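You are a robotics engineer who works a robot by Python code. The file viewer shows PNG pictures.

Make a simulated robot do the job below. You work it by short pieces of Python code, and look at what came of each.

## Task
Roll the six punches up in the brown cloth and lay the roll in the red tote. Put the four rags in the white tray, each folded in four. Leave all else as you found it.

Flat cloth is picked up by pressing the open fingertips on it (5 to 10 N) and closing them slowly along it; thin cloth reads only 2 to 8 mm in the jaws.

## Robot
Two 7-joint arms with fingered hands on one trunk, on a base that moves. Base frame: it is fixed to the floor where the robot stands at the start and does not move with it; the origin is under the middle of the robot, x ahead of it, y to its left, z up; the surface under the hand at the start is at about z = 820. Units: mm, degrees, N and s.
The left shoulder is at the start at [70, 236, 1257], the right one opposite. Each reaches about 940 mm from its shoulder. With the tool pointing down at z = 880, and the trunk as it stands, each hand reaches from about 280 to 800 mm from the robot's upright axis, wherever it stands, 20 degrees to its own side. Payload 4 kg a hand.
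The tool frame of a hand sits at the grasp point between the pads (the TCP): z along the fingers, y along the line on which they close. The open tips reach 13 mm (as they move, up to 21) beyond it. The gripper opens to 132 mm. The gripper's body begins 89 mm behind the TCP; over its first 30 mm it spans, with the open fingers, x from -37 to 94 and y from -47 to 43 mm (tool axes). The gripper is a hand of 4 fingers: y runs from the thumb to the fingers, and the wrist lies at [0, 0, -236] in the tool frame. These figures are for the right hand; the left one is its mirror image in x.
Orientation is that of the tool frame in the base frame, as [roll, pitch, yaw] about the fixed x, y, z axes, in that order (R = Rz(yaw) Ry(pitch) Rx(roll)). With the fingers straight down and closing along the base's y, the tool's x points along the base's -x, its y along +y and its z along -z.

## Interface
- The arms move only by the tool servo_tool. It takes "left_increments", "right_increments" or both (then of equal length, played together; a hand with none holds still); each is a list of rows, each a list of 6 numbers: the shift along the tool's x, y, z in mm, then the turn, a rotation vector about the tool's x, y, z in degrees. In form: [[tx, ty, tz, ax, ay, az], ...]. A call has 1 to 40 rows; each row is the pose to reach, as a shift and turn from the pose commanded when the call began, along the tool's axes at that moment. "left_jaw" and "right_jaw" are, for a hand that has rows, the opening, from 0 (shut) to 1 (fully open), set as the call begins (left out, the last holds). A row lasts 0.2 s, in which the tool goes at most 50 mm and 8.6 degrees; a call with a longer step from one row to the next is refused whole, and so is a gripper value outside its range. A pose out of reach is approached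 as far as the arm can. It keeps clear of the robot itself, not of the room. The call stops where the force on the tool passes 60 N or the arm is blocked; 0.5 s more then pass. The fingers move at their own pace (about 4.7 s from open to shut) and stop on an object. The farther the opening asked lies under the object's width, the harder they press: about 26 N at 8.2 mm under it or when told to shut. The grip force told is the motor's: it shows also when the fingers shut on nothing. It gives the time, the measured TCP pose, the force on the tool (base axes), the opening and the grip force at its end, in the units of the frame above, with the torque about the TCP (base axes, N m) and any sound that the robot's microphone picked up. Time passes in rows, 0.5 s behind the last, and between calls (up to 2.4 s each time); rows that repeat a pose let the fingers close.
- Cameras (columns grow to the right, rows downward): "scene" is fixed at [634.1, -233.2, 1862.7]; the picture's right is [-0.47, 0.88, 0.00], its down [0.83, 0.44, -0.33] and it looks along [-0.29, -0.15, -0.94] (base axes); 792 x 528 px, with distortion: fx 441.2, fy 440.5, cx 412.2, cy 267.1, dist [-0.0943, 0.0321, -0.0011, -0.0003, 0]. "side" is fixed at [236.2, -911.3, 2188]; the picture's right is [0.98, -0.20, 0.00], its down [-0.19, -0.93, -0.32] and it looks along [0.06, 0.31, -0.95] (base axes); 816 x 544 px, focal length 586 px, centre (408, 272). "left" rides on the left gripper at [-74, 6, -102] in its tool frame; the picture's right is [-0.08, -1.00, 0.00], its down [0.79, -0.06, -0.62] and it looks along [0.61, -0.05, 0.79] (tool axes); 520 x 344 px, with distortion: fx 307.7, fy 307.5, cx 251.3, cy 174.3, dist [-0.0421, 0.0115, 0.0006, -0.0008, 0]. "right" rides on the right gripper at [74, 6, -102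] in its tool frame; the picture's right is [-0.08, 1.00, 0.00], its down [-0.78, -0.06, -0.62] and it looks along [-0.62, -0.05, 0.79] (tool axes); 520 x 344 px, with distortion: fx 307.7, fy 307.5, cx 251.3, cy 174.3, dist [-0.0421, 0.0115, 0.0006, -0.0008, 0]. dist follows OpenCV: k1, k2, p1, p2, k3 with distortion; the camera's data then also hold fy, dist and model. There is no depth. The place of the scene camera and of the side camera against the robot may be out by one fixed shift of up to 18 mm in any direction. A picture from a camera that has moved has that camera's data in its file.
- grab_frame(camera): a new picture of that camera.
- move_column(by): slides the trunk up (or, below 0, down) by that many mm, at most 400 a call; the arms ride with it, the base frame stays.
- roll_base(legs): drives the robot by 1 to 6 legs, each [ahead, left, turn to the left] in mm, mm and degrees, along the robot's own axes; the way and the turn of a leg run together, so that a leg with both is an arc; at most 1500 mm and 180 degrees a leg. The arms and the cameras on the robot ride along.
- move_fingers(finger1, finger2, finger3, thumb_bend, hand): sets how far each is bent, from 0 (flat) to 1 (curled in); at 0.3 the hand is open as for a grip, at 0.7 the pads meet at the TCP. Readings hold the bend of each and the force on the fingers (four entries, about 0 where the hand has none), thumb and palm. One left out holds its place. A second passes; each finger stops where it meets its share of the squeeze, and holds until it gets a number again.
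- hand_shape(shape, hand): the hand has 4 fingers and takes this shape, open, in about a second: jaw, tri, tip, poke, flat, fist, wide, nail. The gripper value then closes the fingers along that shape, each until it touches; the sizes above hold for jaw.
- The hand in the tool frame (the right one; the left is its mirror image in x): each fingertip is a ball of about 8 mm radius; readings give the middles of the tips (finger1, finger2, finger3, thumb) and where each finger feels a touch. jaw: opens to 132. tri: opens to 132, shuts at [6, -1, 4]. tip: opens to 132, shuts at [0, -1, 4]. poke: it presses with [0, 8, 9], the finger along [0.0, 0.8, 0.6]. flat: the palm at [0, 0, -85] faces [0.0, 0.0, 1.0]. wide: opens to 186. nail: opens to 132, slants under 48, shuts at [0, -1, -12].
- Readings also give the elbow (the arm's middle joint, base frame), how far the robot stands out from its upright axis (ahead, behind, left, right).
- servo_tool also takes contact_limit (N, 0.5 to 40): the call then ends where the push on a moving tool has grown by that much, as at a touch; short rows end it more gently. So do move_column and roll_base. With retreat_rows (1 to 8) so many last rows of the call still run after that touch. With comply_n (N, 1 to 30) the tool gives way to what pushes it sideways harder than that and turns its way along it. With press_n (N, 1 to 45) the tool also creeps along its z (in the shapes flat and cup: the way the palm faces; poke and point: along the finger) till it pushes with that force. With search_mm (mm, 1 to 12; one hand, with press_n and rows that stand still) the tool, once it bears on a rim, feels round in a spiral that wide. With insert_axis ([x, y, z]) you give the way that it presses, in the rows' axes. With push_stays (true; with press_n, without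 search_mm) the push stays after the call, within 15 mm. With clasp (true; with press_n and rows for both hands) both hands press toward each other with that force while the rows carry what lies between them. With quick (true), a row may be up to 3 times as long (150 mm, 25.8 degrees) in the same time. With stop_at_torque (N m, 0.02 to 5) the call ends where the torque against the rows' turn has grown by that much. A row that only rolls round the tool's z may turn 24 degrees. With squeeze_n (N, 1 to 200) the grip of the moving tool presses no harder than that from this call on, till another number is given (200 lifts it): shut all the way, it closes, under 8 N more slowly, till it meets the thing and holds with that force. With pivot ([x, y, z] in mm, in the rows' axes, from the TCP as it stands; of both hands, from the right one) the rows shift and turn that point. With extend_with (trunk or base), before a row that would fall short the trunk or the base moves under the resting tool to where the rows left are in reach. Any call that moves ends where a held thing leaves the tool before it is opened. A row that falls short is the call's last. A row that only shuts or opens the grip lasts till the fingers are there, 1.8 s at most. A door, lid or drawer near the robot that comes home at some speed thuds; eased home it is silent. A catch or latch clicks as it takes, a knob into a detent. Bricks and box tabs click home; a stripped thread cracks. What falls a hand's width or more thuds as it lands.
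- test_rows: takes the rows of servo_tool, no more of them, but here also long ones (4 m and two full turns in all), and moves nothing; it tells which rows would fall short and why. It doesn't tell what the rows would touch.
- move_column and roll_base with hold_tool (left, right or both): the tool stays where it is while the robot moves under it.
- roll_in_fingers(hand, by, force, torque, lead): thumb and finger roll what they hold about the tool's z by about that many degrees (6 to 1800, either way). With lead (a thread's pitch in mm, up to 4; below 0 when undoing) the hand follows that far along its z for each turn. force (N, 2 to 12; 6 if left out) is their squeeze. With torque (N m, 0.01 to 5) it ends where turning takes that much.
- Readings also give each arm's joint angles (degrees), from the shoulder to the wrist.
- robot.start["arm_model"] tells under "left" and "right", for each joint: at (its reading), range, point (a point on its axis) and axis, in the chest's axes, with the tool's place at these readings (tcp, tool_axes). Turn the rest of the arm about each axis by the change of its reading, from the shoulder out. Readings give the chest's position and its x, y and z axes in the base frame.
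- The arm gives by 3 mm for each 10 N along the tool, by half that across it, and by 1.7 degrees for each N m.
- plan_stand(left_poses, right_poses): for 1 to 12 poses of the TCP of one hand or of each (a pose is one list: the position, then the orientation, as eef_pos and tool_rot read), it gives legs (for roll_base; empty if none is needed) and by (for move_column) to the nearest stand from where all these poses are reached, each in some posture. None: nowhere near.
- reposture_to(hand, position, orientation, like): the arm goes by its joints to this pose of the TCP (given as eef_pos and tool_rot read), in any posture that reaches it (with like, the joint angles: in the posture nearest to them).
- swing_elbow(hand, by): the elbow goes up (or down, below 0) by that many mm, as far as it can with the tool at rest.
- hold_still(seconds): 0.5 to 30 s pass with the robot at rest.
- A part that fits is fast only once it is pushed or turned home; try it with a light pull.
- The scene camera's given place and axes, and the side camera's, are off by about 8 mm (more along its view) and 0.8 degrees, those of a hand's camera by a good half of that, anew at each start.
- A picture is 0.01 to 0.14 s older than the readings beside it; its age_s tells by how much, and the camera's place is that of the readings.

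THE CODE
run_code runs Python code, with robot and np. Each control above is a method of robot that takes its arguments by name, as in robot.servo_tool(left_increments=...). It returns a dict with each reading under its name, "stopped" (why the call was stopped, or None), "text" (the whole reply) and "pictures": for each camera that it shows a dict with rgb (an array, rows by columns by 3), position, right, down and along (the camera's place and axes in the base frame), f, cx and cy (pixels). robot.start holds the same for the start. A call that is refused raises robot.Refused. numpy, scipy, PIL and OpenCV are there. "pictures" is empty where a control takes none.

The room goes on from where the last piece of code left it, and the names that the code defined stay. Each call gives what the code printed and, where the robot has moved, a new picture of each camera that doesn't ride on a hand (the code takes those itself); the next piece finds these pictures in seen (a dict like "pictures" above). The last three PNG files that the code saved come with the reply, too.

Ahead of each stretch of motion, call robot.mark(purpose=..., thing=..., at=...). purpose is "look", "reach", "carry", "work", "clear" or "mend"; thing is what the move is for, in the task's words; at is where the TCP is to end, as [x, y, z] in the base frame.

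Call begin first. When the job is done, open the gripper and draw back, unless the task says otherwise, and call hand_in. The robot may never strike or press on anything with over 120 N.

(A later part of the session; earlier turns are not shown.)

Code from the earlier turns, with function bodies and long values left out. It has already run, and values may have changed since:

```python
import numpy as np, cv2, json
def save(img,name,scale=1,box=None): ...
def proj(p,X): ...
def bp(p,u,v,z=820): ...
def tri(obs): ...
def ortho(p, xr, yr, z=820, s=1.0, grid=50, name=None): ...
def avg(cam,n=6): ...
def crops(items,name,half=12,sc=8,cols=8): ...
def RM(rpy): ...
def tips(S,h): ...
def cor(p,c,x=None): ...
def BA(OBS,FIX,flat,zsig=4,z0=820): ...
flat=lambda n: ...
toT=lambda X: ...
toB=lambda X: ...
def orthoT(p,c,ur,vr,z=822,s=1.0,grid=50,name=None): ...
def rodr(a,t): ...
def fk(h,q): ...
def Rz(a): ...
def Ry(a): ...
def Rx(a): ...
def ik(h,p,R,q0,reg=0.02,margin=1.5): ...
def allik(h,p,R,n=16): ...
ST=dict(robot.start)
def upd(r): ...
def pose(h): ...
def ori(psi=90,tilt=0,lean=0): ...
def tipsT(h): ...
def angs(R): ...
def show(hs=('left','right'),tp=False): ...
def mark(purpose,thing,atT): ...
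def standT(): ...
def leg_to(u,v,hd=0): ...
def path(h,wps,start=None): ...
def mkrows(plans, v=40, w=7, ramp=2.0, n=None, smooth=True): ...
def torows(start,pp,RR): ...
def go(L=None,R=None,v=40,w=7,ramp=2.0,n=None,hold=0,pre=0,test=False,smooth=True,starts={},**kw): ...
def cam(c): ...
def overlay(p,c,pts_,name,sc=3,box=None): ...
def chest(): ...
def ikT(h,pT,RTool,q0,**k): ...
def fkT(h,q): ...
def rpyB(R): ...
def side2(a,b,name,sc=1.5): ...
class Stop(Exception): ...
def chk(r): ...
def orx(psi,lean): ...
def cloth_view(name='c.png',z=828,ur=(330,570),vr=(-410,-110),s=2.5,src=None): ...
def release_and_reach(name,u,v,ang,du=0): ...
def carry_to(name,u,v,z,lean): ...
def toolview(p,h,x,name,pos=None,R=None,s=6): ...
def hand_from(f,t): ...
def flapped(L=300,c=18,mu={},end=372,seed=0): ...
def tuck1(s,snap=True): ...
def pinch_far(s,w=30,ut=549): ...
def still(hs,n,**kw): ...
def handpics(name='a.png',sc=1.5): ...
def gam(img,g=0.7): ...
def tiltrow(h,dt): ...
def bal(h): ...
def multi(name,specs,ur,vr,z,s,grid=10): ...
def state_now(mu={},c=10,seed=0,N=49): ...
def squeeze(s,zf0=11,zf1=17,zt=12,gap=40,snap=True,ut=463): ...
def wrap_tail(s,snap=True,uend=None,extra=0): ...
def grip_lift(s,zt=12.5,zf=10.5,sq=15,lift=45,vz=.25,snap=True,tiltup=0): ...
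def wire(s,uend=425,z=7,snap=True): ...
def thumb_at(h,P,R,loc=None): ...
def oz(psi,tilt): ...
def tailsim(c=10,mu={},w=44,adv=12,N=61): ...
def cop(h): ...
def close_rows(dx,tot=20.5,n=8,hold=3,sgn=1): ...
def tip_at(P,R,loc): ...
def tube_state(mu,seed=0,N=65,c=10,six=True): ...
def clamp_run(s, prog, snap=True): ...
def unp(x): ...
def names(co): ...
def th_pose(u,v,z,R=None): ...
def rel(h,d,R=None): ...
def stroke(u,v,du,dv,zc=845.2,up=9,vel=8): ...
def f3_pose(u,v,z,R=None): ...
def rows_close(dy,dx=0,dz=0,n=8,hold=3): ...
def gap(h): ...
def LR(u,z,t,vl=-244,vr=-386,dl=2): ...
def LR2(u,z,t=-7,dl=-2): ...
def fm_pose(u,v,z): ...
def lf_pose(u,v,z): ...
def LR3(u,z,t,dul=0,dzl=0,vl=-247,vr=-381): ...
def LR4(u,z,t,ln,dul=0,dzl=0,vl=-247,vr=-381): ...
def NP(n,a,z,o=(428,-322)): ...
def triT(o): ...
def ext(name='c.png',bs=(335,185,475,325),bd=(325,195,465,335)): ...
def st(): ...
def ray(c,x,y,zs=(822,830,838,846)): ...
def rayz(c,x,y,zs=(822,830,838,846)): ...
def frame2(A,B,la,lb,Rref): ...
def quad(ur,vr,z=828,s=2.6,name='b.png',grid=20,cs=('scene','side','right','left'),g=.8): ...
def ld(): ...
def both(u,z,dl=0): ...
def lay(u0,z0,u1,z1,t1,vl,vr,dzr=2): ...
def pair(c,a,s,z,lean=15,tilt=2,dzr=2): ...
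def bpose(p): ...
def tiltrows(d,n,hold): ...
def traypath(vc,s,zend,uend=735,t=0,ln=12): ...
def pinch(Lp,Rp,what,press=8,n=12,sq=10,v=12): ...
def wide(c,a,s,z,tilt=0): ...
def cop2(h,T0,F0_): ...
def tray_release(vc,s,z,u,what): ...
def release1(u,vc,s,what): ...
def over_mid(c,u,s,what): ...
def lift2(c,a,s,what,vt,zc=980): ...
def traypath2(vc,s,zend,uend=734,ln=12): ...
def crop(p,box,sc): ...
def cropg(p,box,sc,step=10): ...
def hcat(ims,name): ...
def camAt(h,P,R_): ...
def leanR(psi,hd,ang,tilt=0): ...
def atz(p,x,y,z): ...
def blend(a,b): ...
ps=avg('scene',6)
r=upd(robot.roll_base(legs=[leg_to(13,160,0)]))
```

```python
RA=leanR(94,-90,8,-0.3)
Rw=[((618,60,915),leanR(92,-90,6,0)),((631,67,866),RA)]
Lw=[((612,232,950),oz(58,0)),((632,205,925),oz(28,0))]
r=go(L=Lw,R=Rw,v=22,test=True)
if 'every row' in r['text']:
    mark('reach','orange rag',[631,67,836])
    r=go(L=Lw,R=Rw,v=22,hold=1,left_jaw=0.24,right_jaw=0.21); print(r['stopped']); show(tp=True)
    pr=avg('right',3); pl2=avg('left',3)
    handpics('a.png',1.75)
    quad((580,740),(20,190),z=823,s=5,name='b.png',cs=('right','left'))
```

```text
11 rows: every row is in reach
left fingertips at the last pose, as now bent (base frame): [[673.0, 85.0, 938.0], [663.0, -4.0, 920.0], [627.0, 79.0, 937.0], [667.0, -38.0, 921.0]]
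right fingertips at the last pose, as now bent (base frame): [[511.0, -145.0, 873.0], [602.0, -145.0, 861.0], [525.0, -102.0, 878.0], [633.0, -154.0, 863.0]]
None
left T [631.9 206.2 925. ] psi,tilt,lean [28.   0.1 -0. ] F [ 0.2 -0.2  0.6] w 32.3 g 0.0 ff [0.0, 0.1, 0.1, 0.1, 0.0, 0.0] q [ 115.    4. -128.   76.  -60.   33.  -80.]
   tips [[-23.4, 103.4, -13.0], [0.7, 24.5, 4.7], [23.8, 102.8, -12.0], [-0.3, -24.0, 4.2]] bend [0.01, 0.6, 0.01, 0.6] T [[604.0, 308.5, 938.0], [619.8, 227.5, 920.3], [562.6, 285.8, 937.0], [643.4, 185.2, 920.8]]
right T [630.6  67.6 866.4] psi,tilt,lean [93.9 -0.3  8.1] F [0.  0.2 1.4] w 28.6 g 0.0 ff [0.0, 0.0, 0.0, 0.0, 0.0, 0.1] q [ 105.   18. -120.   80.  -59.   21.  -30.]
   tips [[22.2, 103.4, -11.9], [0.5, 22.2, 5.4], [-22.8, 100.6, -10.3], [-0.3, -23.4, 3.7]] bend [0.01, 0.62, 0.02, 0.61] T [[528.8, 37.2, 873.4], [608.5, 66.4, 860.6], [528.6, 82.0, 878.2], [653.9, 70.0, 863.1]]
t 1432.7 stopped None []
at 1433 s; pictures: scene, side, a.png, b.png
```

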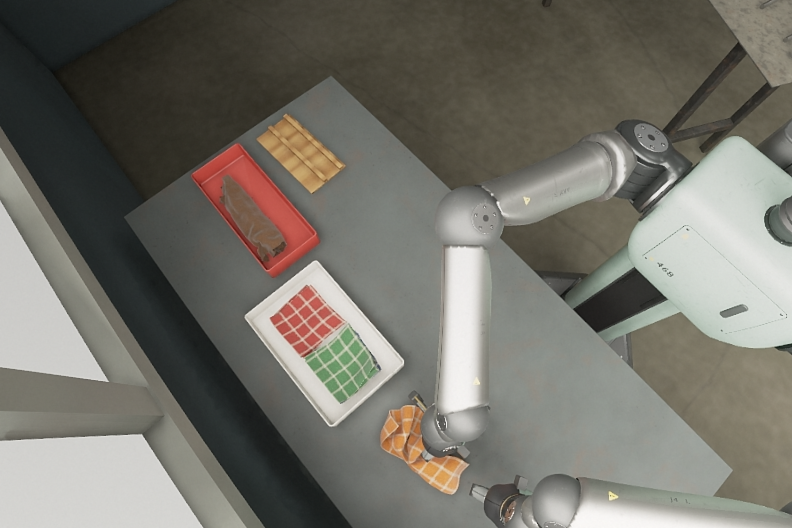

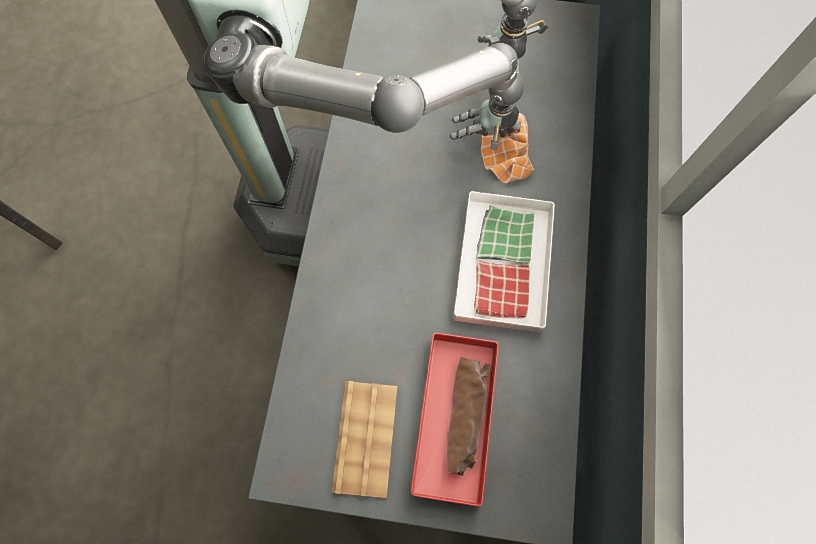

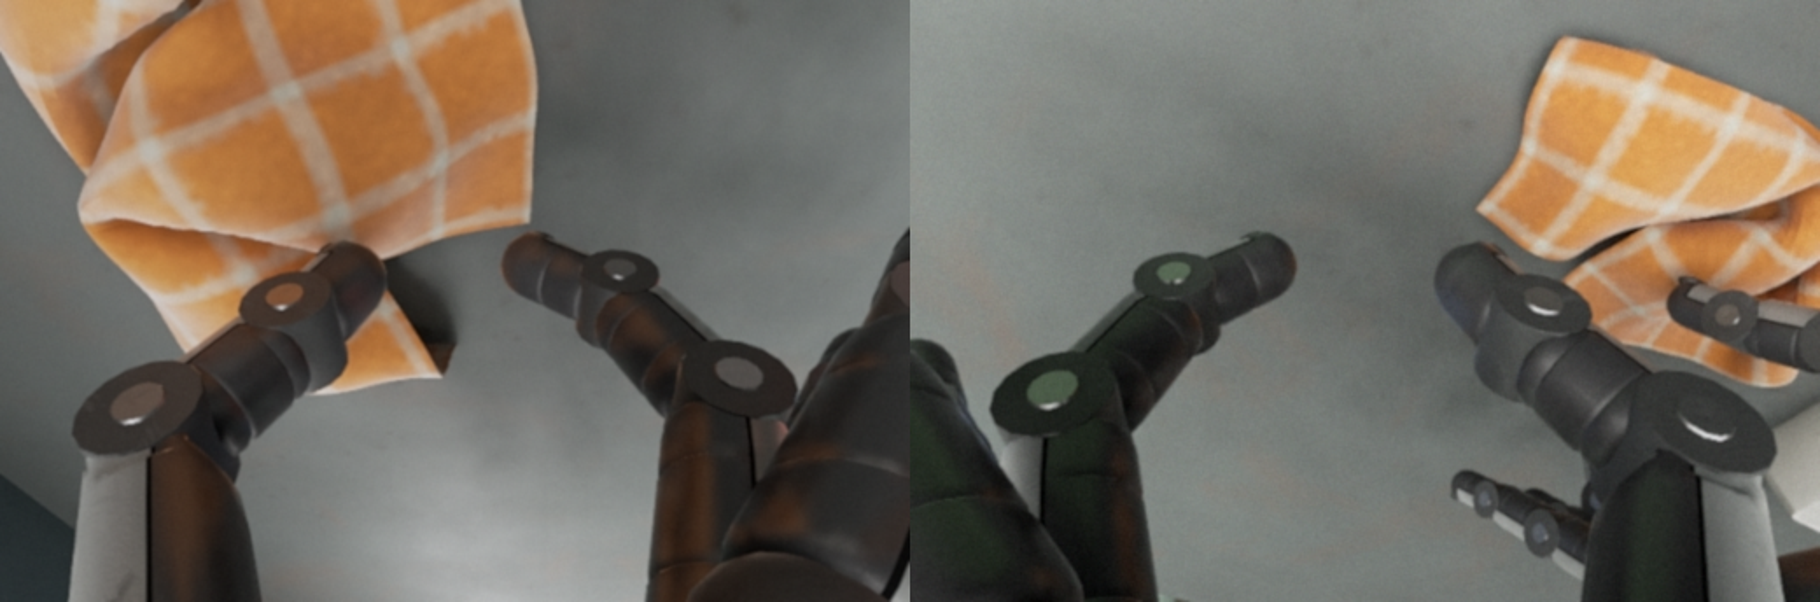

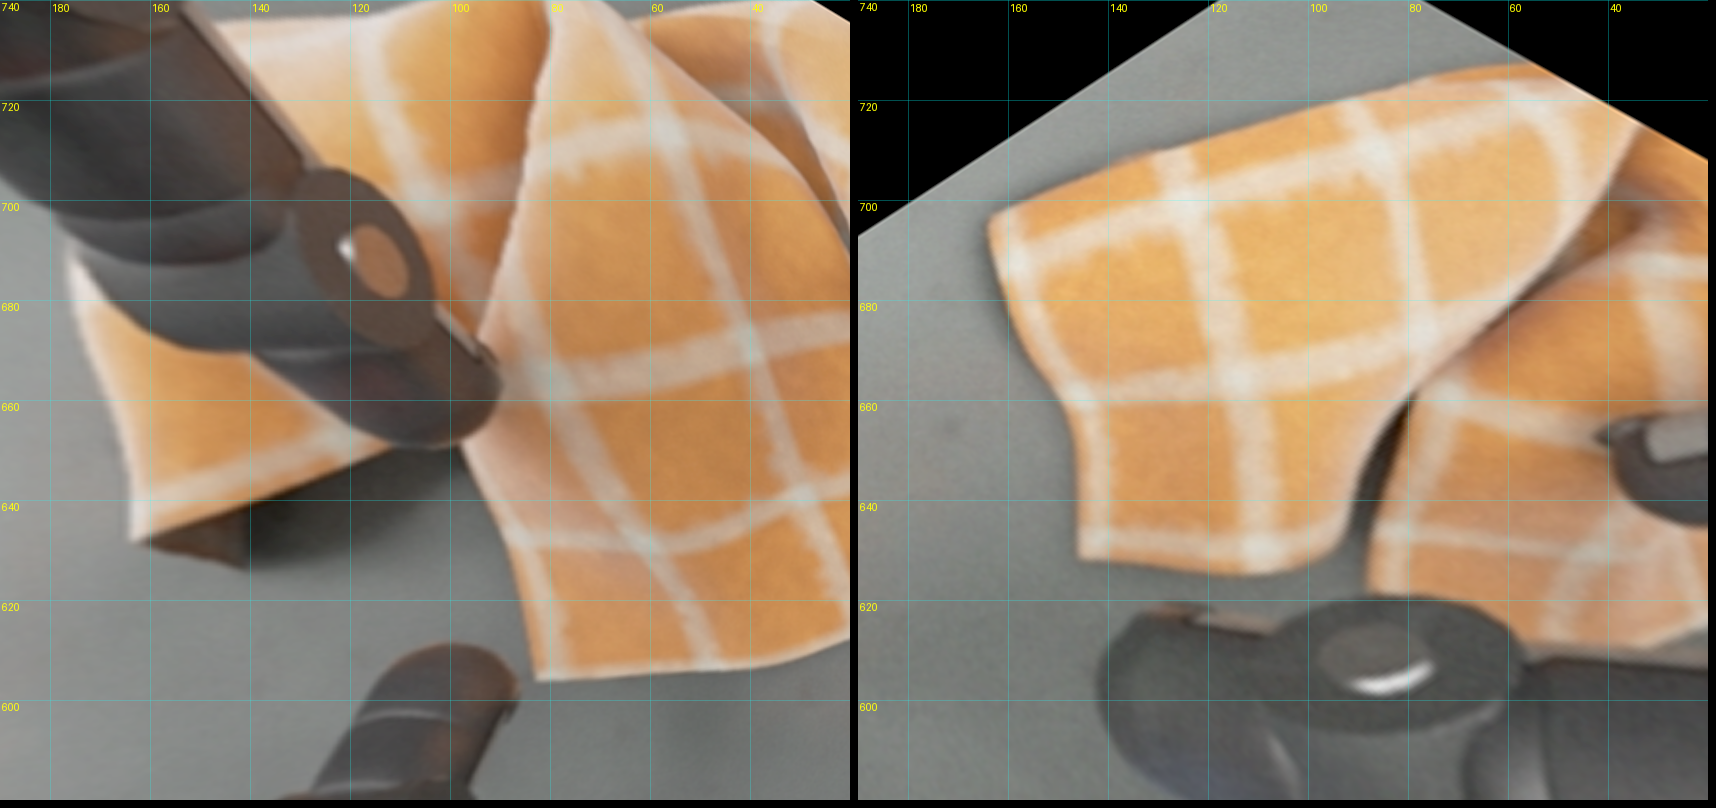

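```python
T0=np.array(ST['right_ft_torque']); Fz0=np.array(ST['right_force'])
RA=leanR(95,-90,8,0)
r=go(R=[((633.5,67,837),RA)],v=11); chk(r)
mark('work','orange rag',[633.5,67,835])
r=still(('right',),5,press_n=9); print(cop2('right',T0,Fz0),tipsT('right')[[1,3]].round(1).tolist())
handpics('a.png',1.75)
```

```text
[-1.1 21.   8.3] [[611.9, 67.2, 828.2], [656.8, 71.2, 830.1]]
at 1435 s; pictures: scene, side, a.png
```

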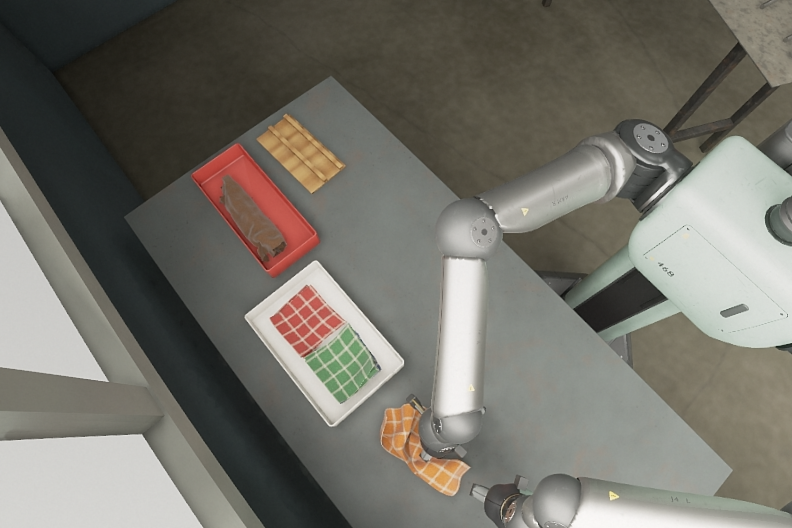

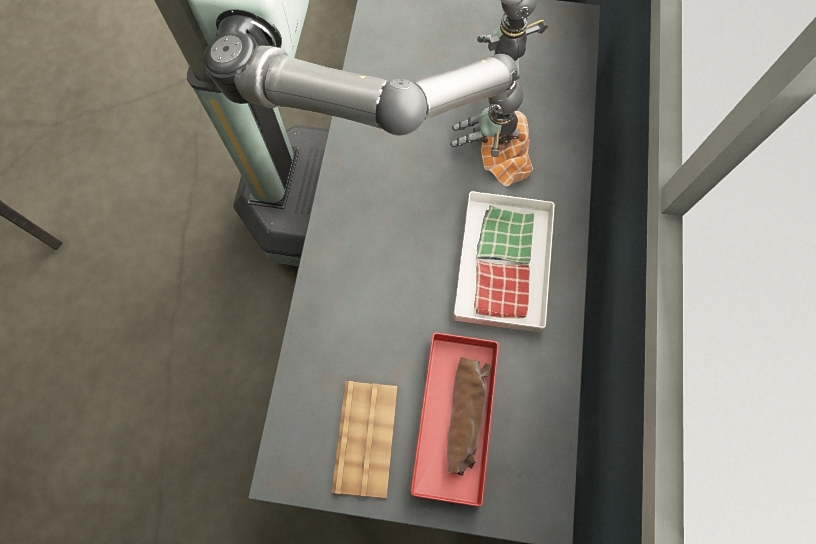

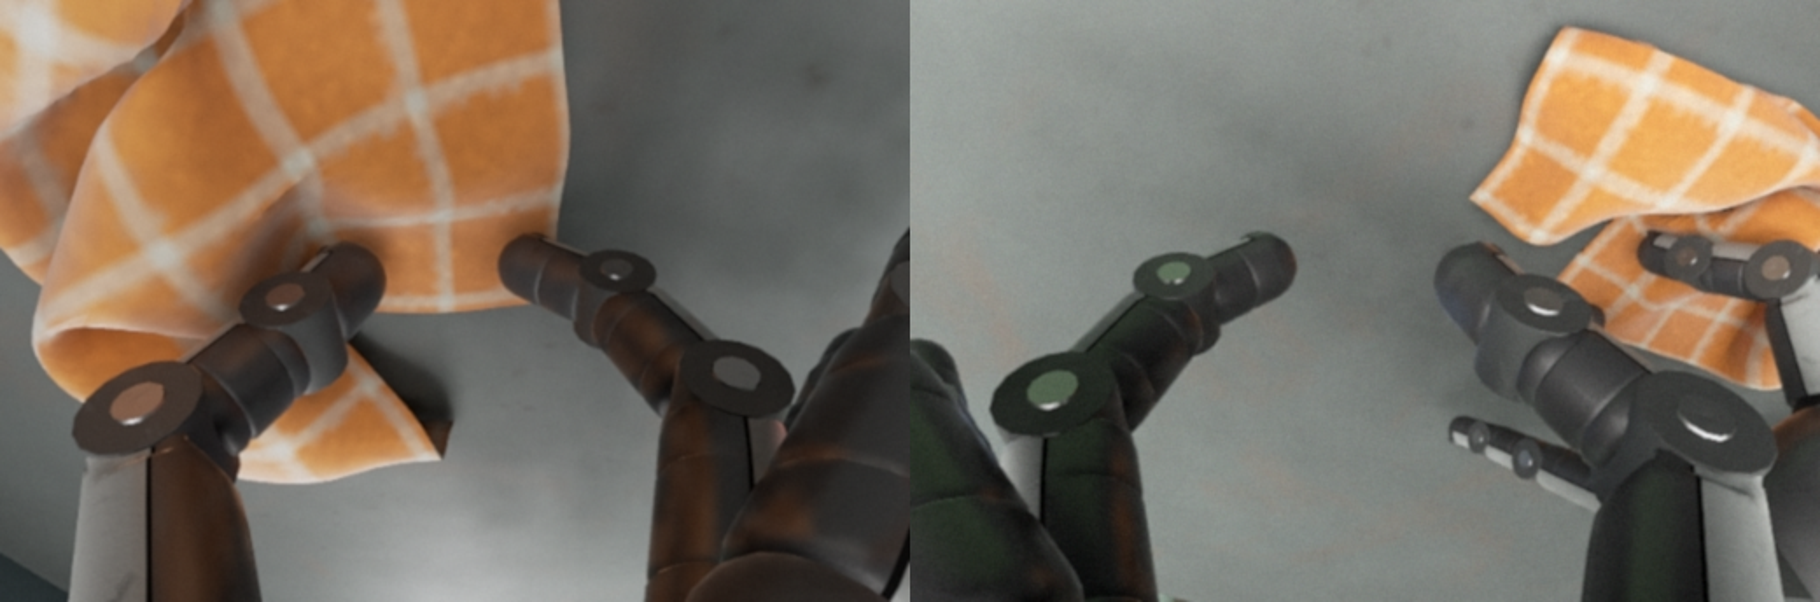

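```python
RA=leanR(95,-90,8,1.6)
p,_=pose('right')
r=go(R=[(p+[0,0,-0.7],RA)],n=2,hold=1,press_n=9); print(cop2('right',T0,Fz0),tipsT('right')[[1,3]].round(1).tolist())
r=still(('right',),11,press_n=9,squeeze_n=9,right_jaw=0); chk(r); print('gap',gap('right')); show(('right',),tp=True)
handpics('a.png',1.75)
```

```text
[ 2.7 10.4  7.9] [[612.8, 67.2, 829.3], [657.8, 71.2, 829.9]]
gap 17.9
right T [636.1  68.5 835. ] psi,tilt,lean [95.1  1.2  7.5] F [ 1.   0.4 10.8] w 0.0 g 8.6 ff [0.0, 0.0, 0.0, 0.1, 8.5, 0.0] q [ 101.   15. -122.   74.  -58.   22.  -33.]
   tips [[22.9, 77.8, 3.7], [-0.7, 6.5, 5.7], [-23.0, 78.1, 2.8], [0.2, -11.3, 4.6]] bend [0.27, 0.7, 0.26, 0.7] T [[560.6, 39.4, 829.0], [629.4, 69.4, 829.5], [556.2, 84.6, 835.9], [647.3, 69.9, 830.3]]
t 1440.6 stopped None []
at 1441 s; pictures: scene, side, a.png
```

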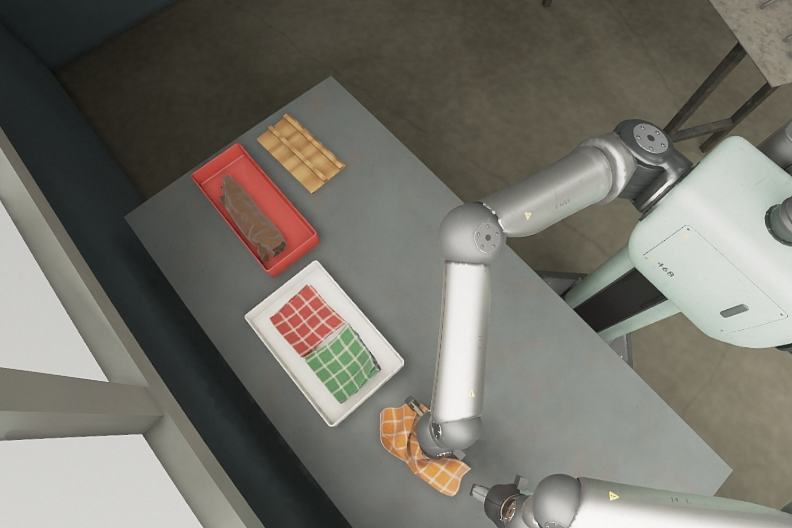

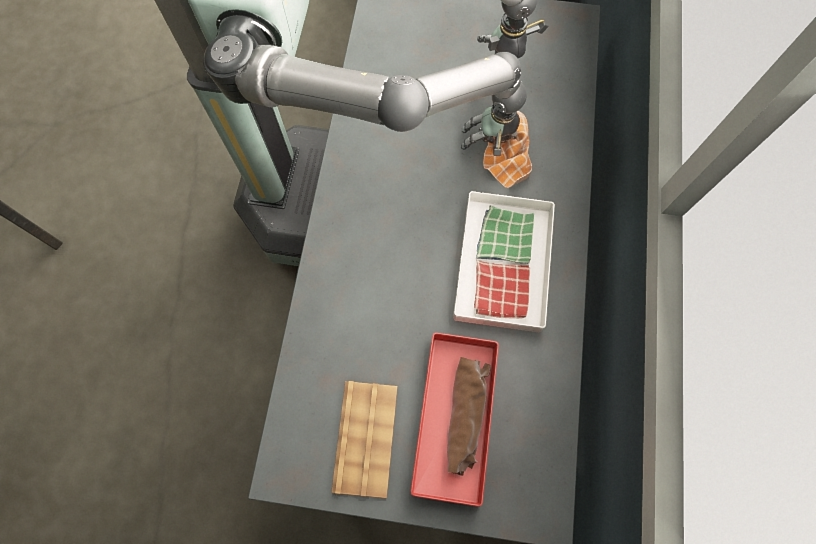

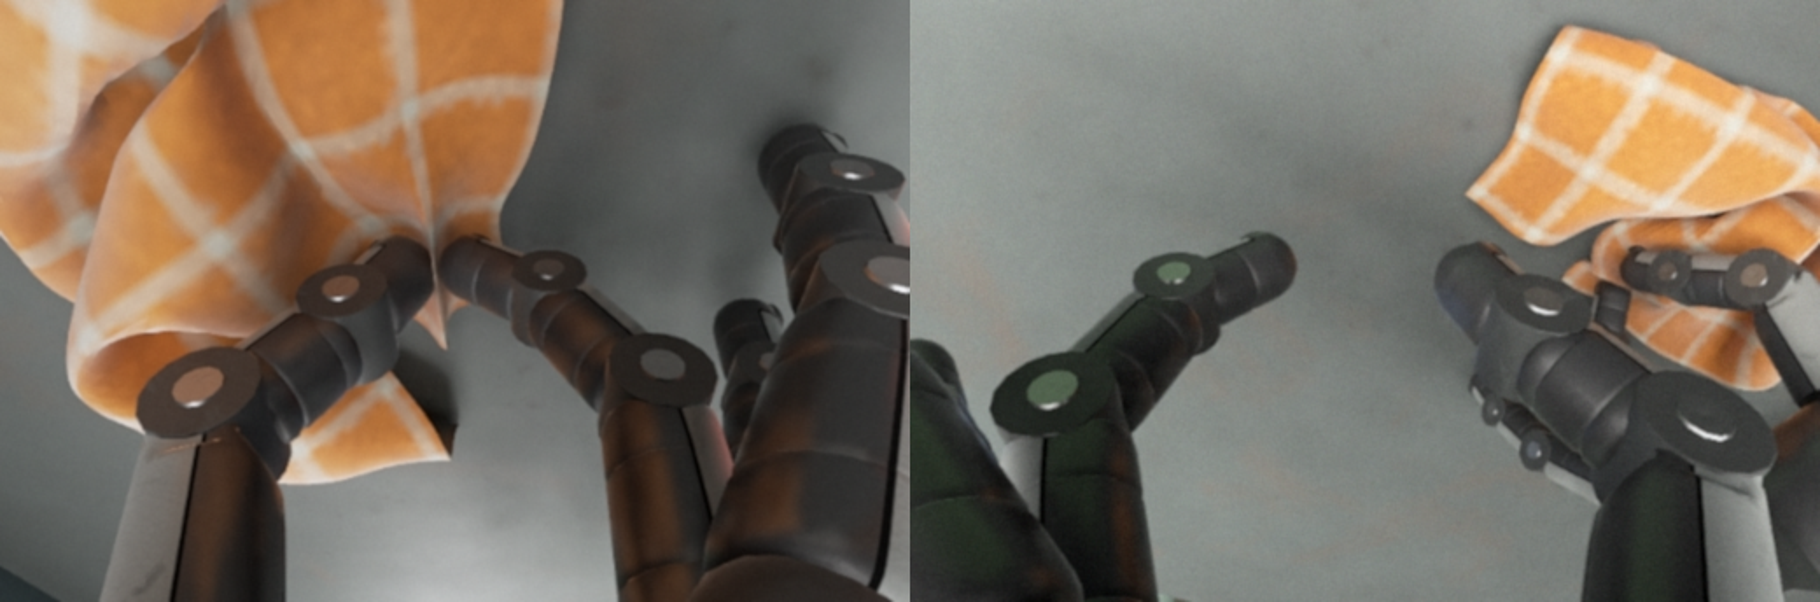

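```python
RB=oz(19,-2)
Rw=[((632,60,856),leanR(100,-90,9,1)),((606,14,872),leanR(130,-100,10,0))]
Lw=[((640,178,908),oz(23,-1)),((648,138,876),RB)]
r=go(L=Lw,R=Rw,v=16,test=True)
if 'every row' in r['text']:
    mark('reach','orange rag',[648,135,834])
    r=go(L=Lw,R=Rw,v=16,hold=1,right_jaw=0,left_jaw=0.24,squeeze_n=8); print(r['stopped']); st(); show(('left',),tp=True)
    pr=avg('right',2); pl2=avg('left',2)
    handpics('a.png',1.75)
    quad((580,740),(20,190),z=823,s=5,name='b.png',cs=('right','left'))
```

```text
9 rows: every row is in reach
left fingertips at the last pose, as now bent (base frame): [[682.0, 13.0, 885.0], [657.0, -66.0, 870.0], [636.0, 14.0, 884.0], [657.0, -115.0, 872.0]]
right fingertips at the last pose, as now bent (base frame): [[508.0, -239.0, 851.0], [567.0, -193.0, 861.0], [492.0, -196.0, 858.0], [584.0, -187.0, 864.0]]
None
R [604.  13. 868.] [0.1 0.4 1.5] 19.0 | L [ 0.1 -0.1  0.6] 48.5 0.0 [[638.0, 885.0], [641.0, 869.0], [593.0, 884.0], [657.0, 871.0]]
left T [649.3 137.9 874.8] psi,tilt,lean [18.9 -0.6 -1.5] F [ 0.1 -0.1  0.6] w 32.3 g 0.0 ff [0.0, 0.0, 0.0, 0.0, 0.1, 0.1] q [ 107.   -6. -129.   62.  -58.   33.  -88.]
   tips [[-23.4, 103.4, -13.0], [0.7, 24.5, 4.7], [23.8, 102.8, -12.0], [-0.3, -24.0, 4.2]] bend [0.01, 0.6, 0.01, 0.6] T [[637.8, 243.6, 884.9], [640.7, 160.7, 869.4], [593.4, 227.7, 883.9], [657.4, 115.2, 871.3]]
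t 1443.8 stopped None []
at 1448 s; pictures: scene, side, a.png, b.png
```

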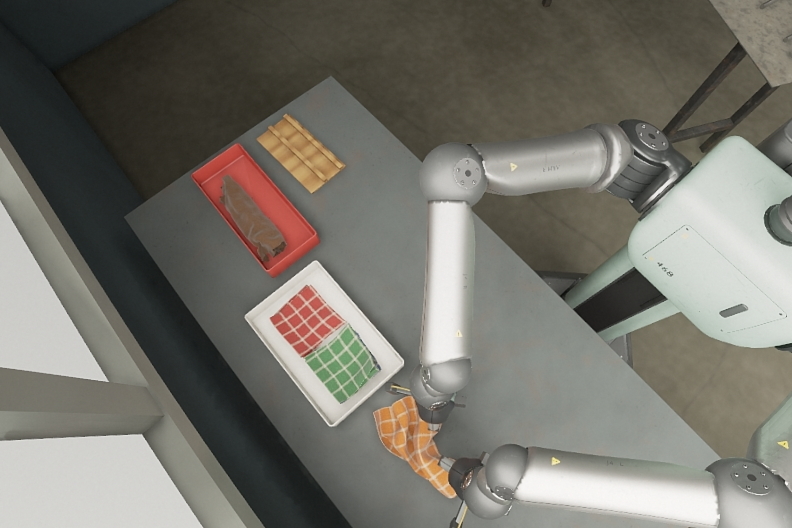

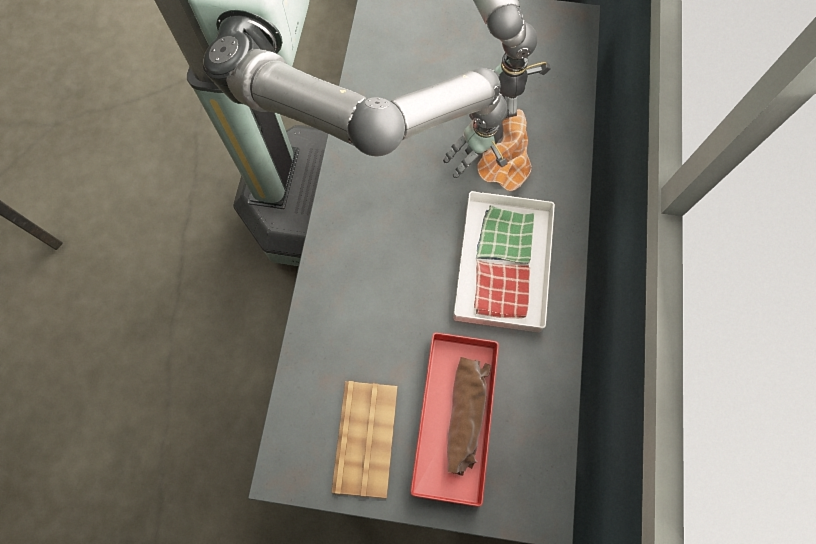

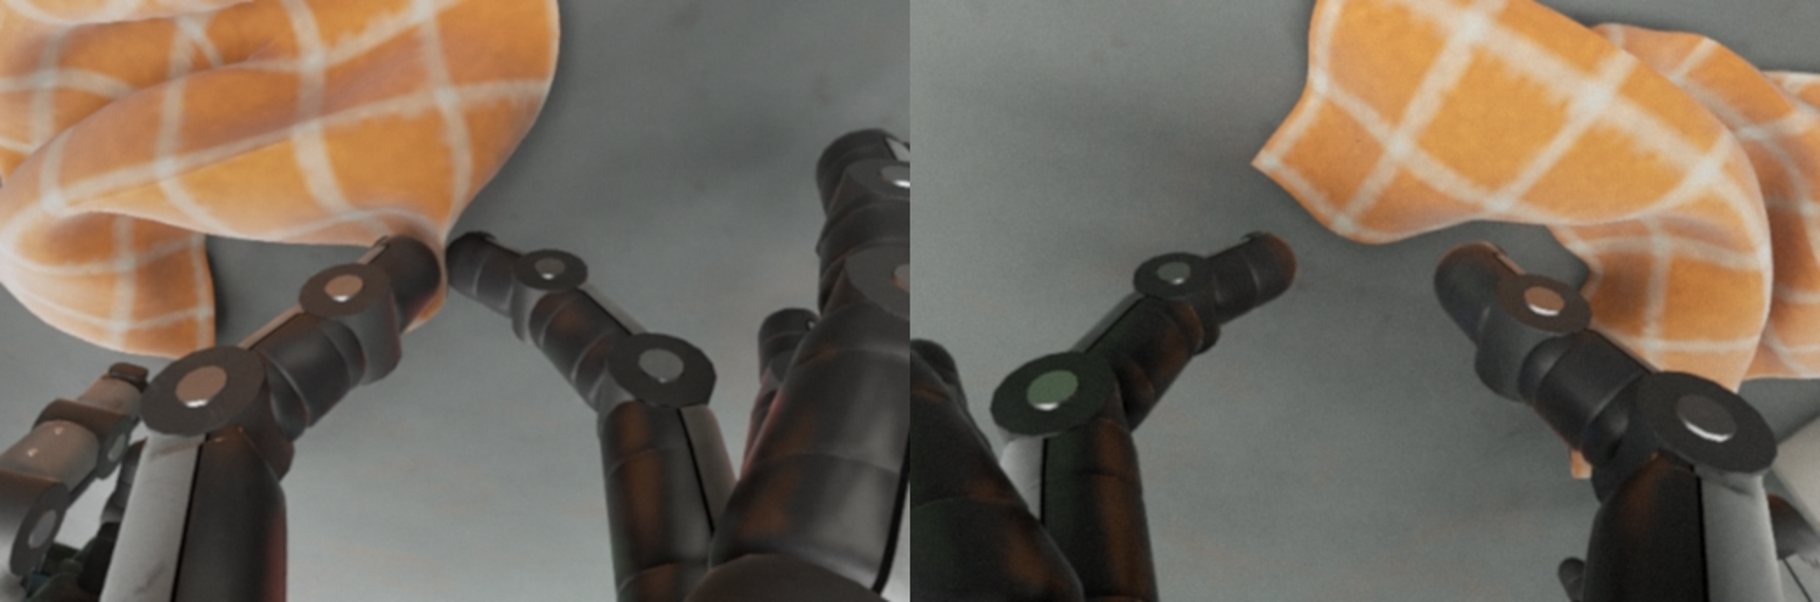

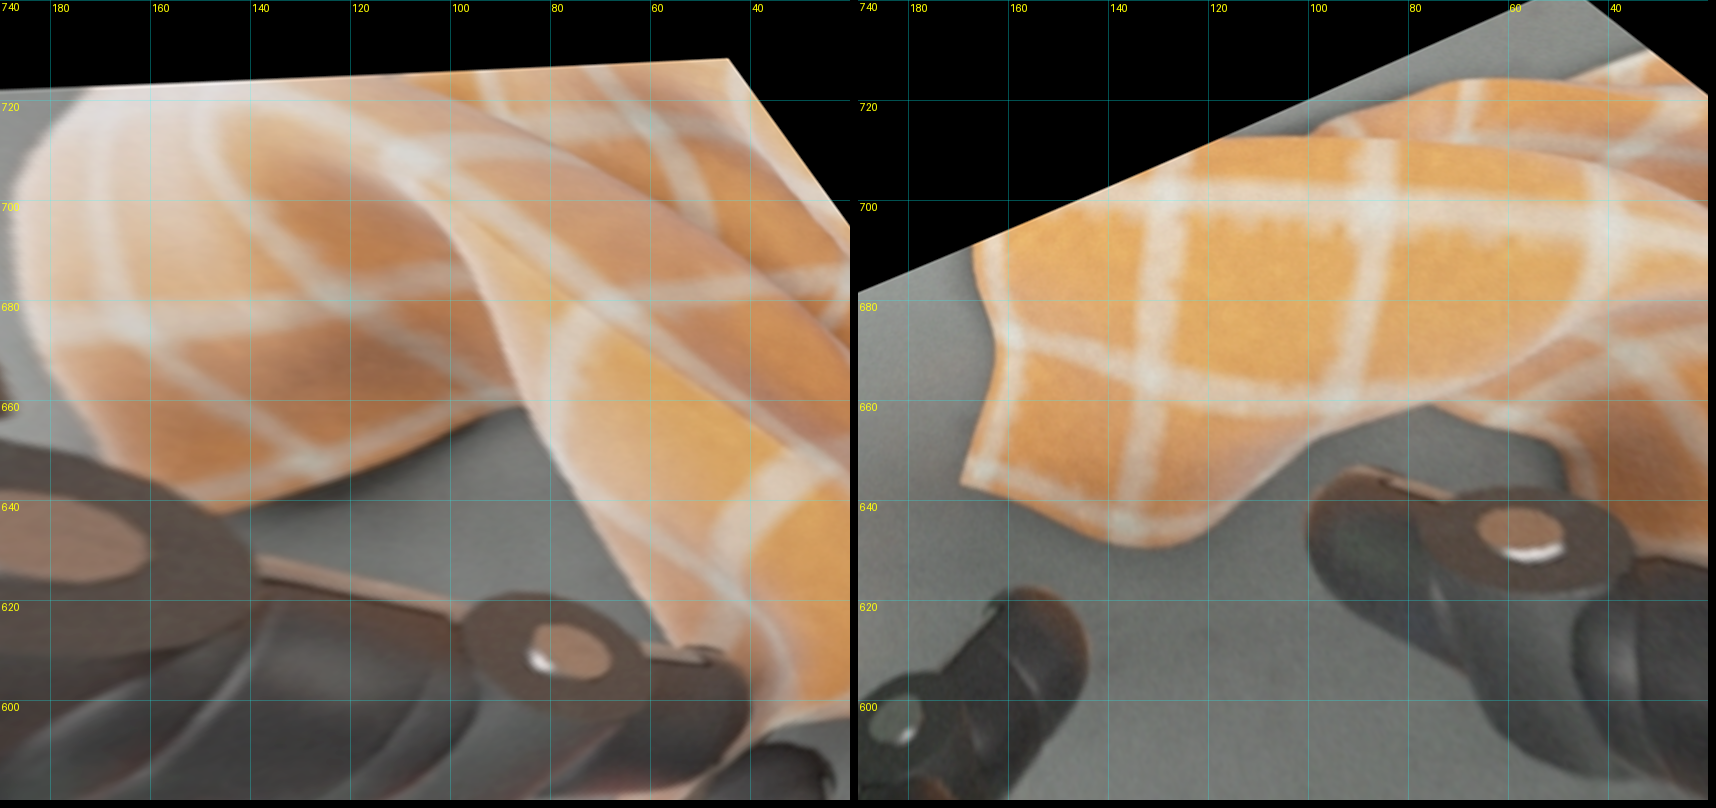

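```python
TL0=np.array(ST['left_ft_torque']); FL0=np.array(ST['left_force'])
RB=oz(3,-0.3)
r=go(L=[((655,138,858),oz(6,-0.3)),((656,137.5,835),RB)],v=11,left_jaw=0.21); chk(r)
mark('work','orange rag',[656,137.5,833])
r=still(('left',),5,press_n=8); print(cop2('left',TL0,FL0),tipsT('left')[[1,3]].round(1).tolist())
handpics('a.png',1.75)
```

```text
[-0.9 -3.8  8.4] [[654.5, 157.8, 826.3], [656.8, 114.2, 827.1]]
at 1455 s; pictures: scene, side, a.png
```

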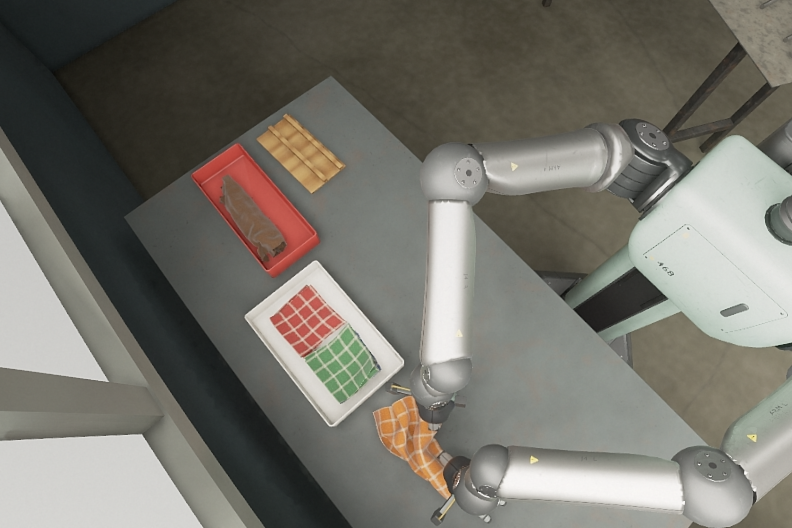

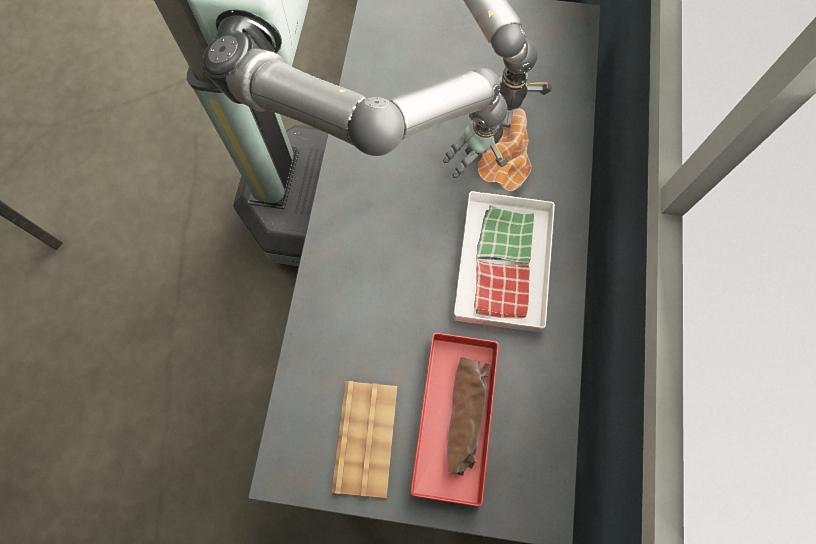

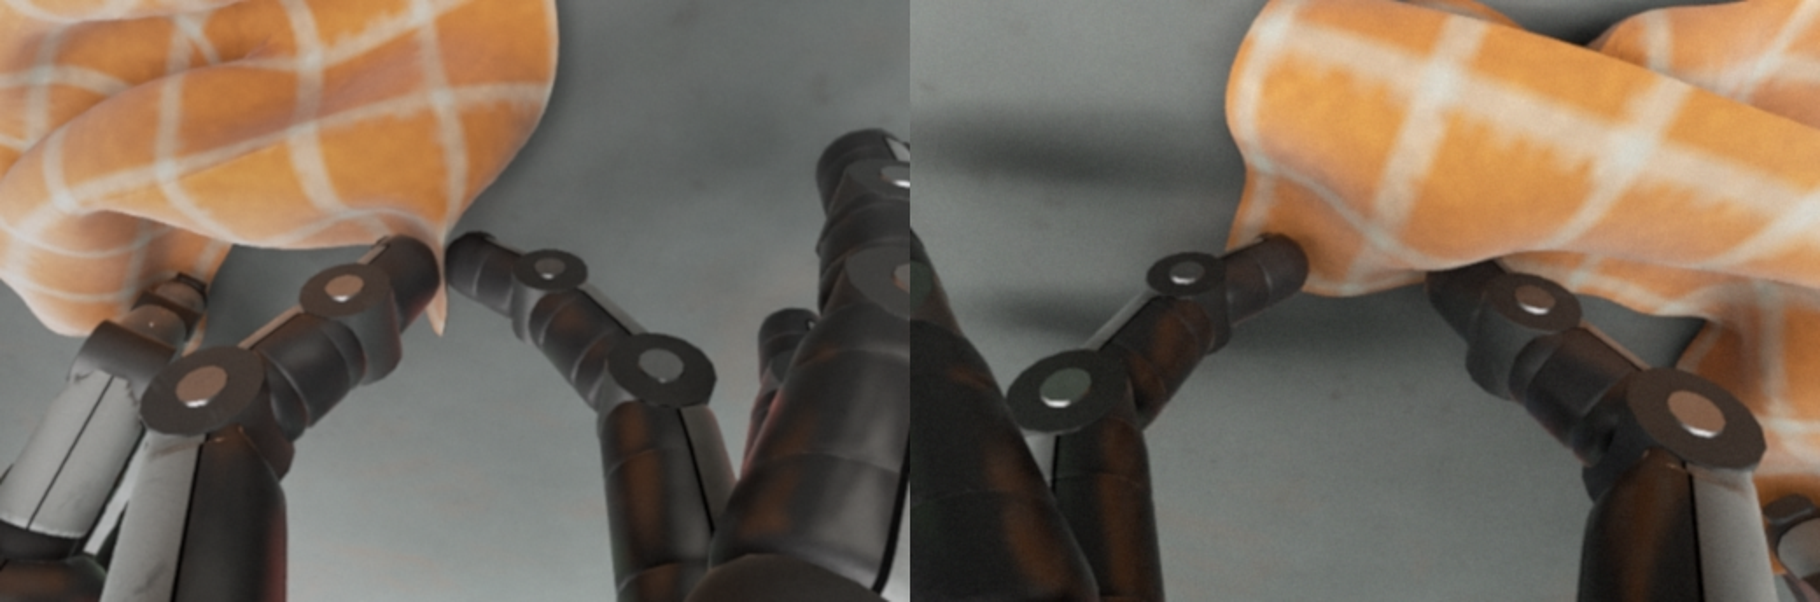

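```python
RB=oz(9,-0.3)
r=go(L=[((657,137,838),oz(5,-0.3)),((662.5,137,837),RB),((663,137,833.5),RB)],n=5); chk(r)
r=still(('left',),3,press_n=8); print(cop2('left',TL0,FL0),tipsT('left')[[1,3]].round(1).tolist())
handpics('c.png',1.75)
r=still(('left',),11,press_n=8,squeeze_n=9,left_jaw=0); chk(r); print('gap',gap('left')); show(('left',),tp=True)
handpics('a.png',1.75)
```

```text
[ 1.5 -7.6  9.5] [[659.1, 157.1, 826.2], [666.6, 113.3, 828.1]]
gap 18.2
left T [663.  136.7 830.9] psi,tilt,lean [ 8.9 -0.4 -0.3] F [ 0.7 -0.9  8.4] w 2.0 g 9.3 ff [0.1, 0.1, 0.0, 0.1, 0.9, 0.0] q [  98.  -10. -128.   49.  -63.   31. -107.]
   tips [[-23.4, 78.3, 4.1], [0.5, 8.9, 4.6], [23.2, 78.6, 3.8], [0.8, -9.2, 2.8]] bend [0.26, 0.7, 0.26, 0.7] T [[674.0, 217.6, 826.4], [661.2, 145.4, 826.2], [627.9, 210.7, 826.4], [663.7, 127.4, 828.2]]
t 1465.3 stopped None []
at 1465 s; pictures: scene, side, c.png, a.png
```

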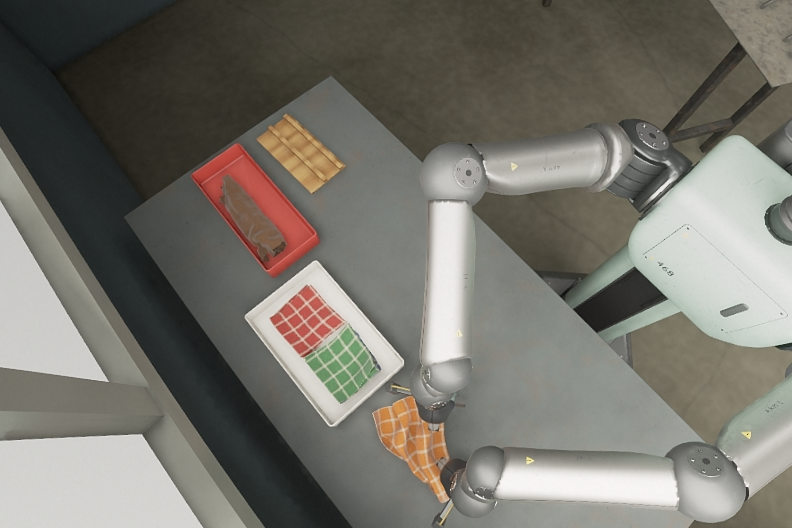

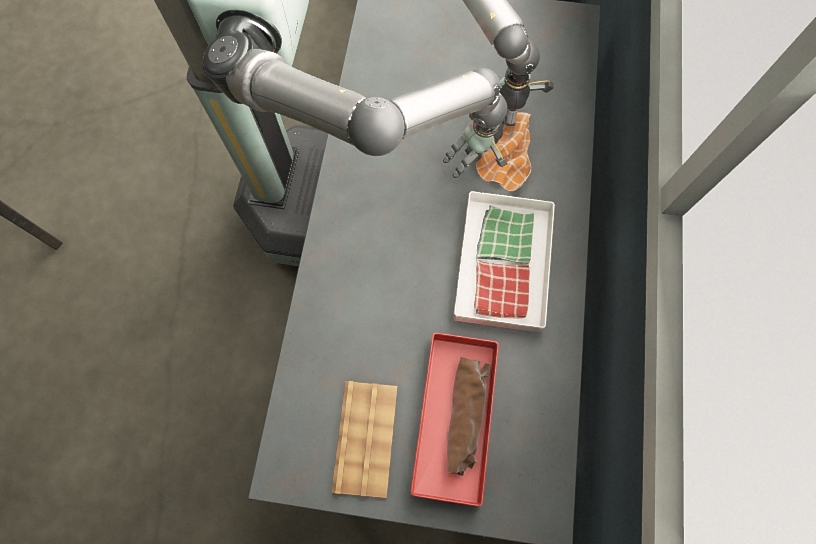

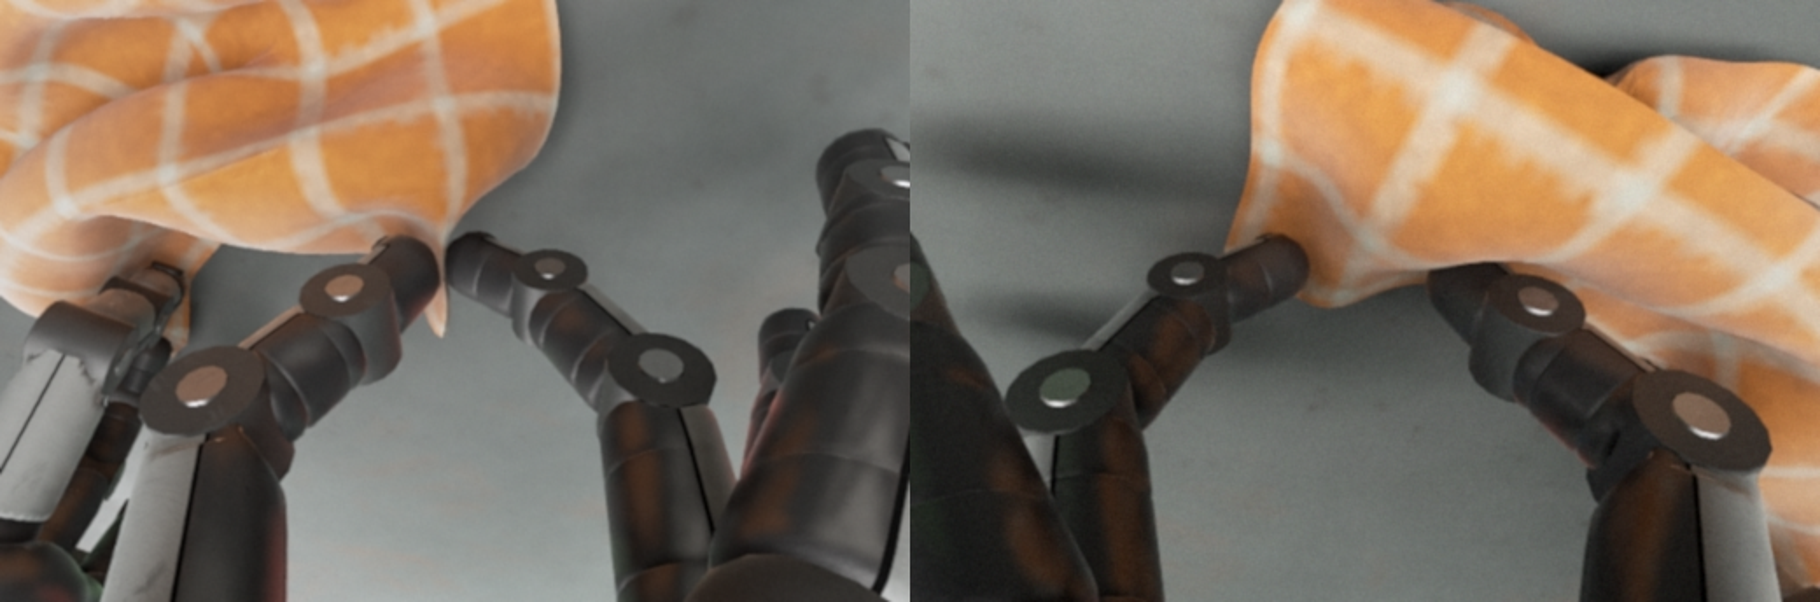

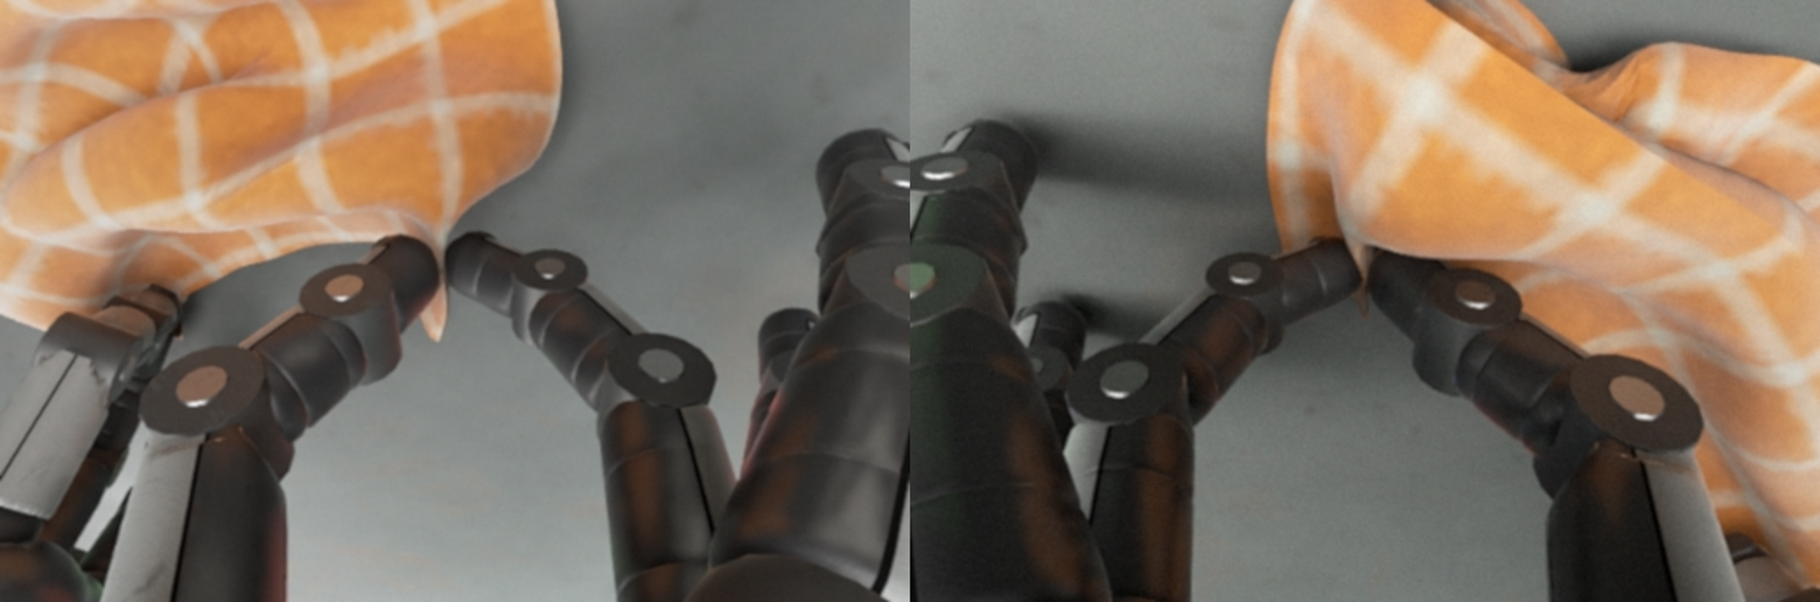

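```python
Lw=[((660,139,856),oz(8,0)),((622,156,935),oz(4,0)),((560,165,1040),oz(0,0)),((480,169,1112),oz(0,0)),((415,169,1108),oz(0,0))]
Rw=[((606,12,884),leanR(138,-100,8,0)),((598,2,945),leanR(158,-100,4,0)),((556,0,1042),oz(176,0)),((480,2,1114),oz(180,0)),((415,2,1110),oz(180,0))]
r=go(L=Lw,R=Rw,v=[12,22,26,26,20],test=True)
if 'every row' in r['text']:
    mark('work','orange rag',[415,2,1110])
    r=go(L=Lw,R=Rw,v=[12,22,26,26,20],hold=1,left_jaw=0,right_jaw=0,squeeze_n=8); print(r['stopped']); st()
    handpics('a.png',1.75)
```

```text
21 rows: every row is in reach
left fingertips at the last pose, as now bent (base frame): [[497.0, 85.0, 1101.0], [451.0, 28.0, 1100.0], [453.0, 101.0, 1101.0], [445.0, 11.0, 1102.0]]
right fingertips at the last pose, as now bent (base frame): [[383.0, -229.0, 1110.0], [389.0, -146.0, 1102.0], [340.0, -213.0, 1111.0], [395.0, -129.0, 1104.0]]
None
R [ 415.    3. 1109.] [-0.4  1.1  1.4] 19.3 | L [ 0.3 -0.4  0.2] 18.2 8.0 [[439.0, 1101.0], [415.0, 1101.0], [393.0, 1102.0], [416.0, 1102.0]]
at 1471 s; pictures: scene, side, a.png
```

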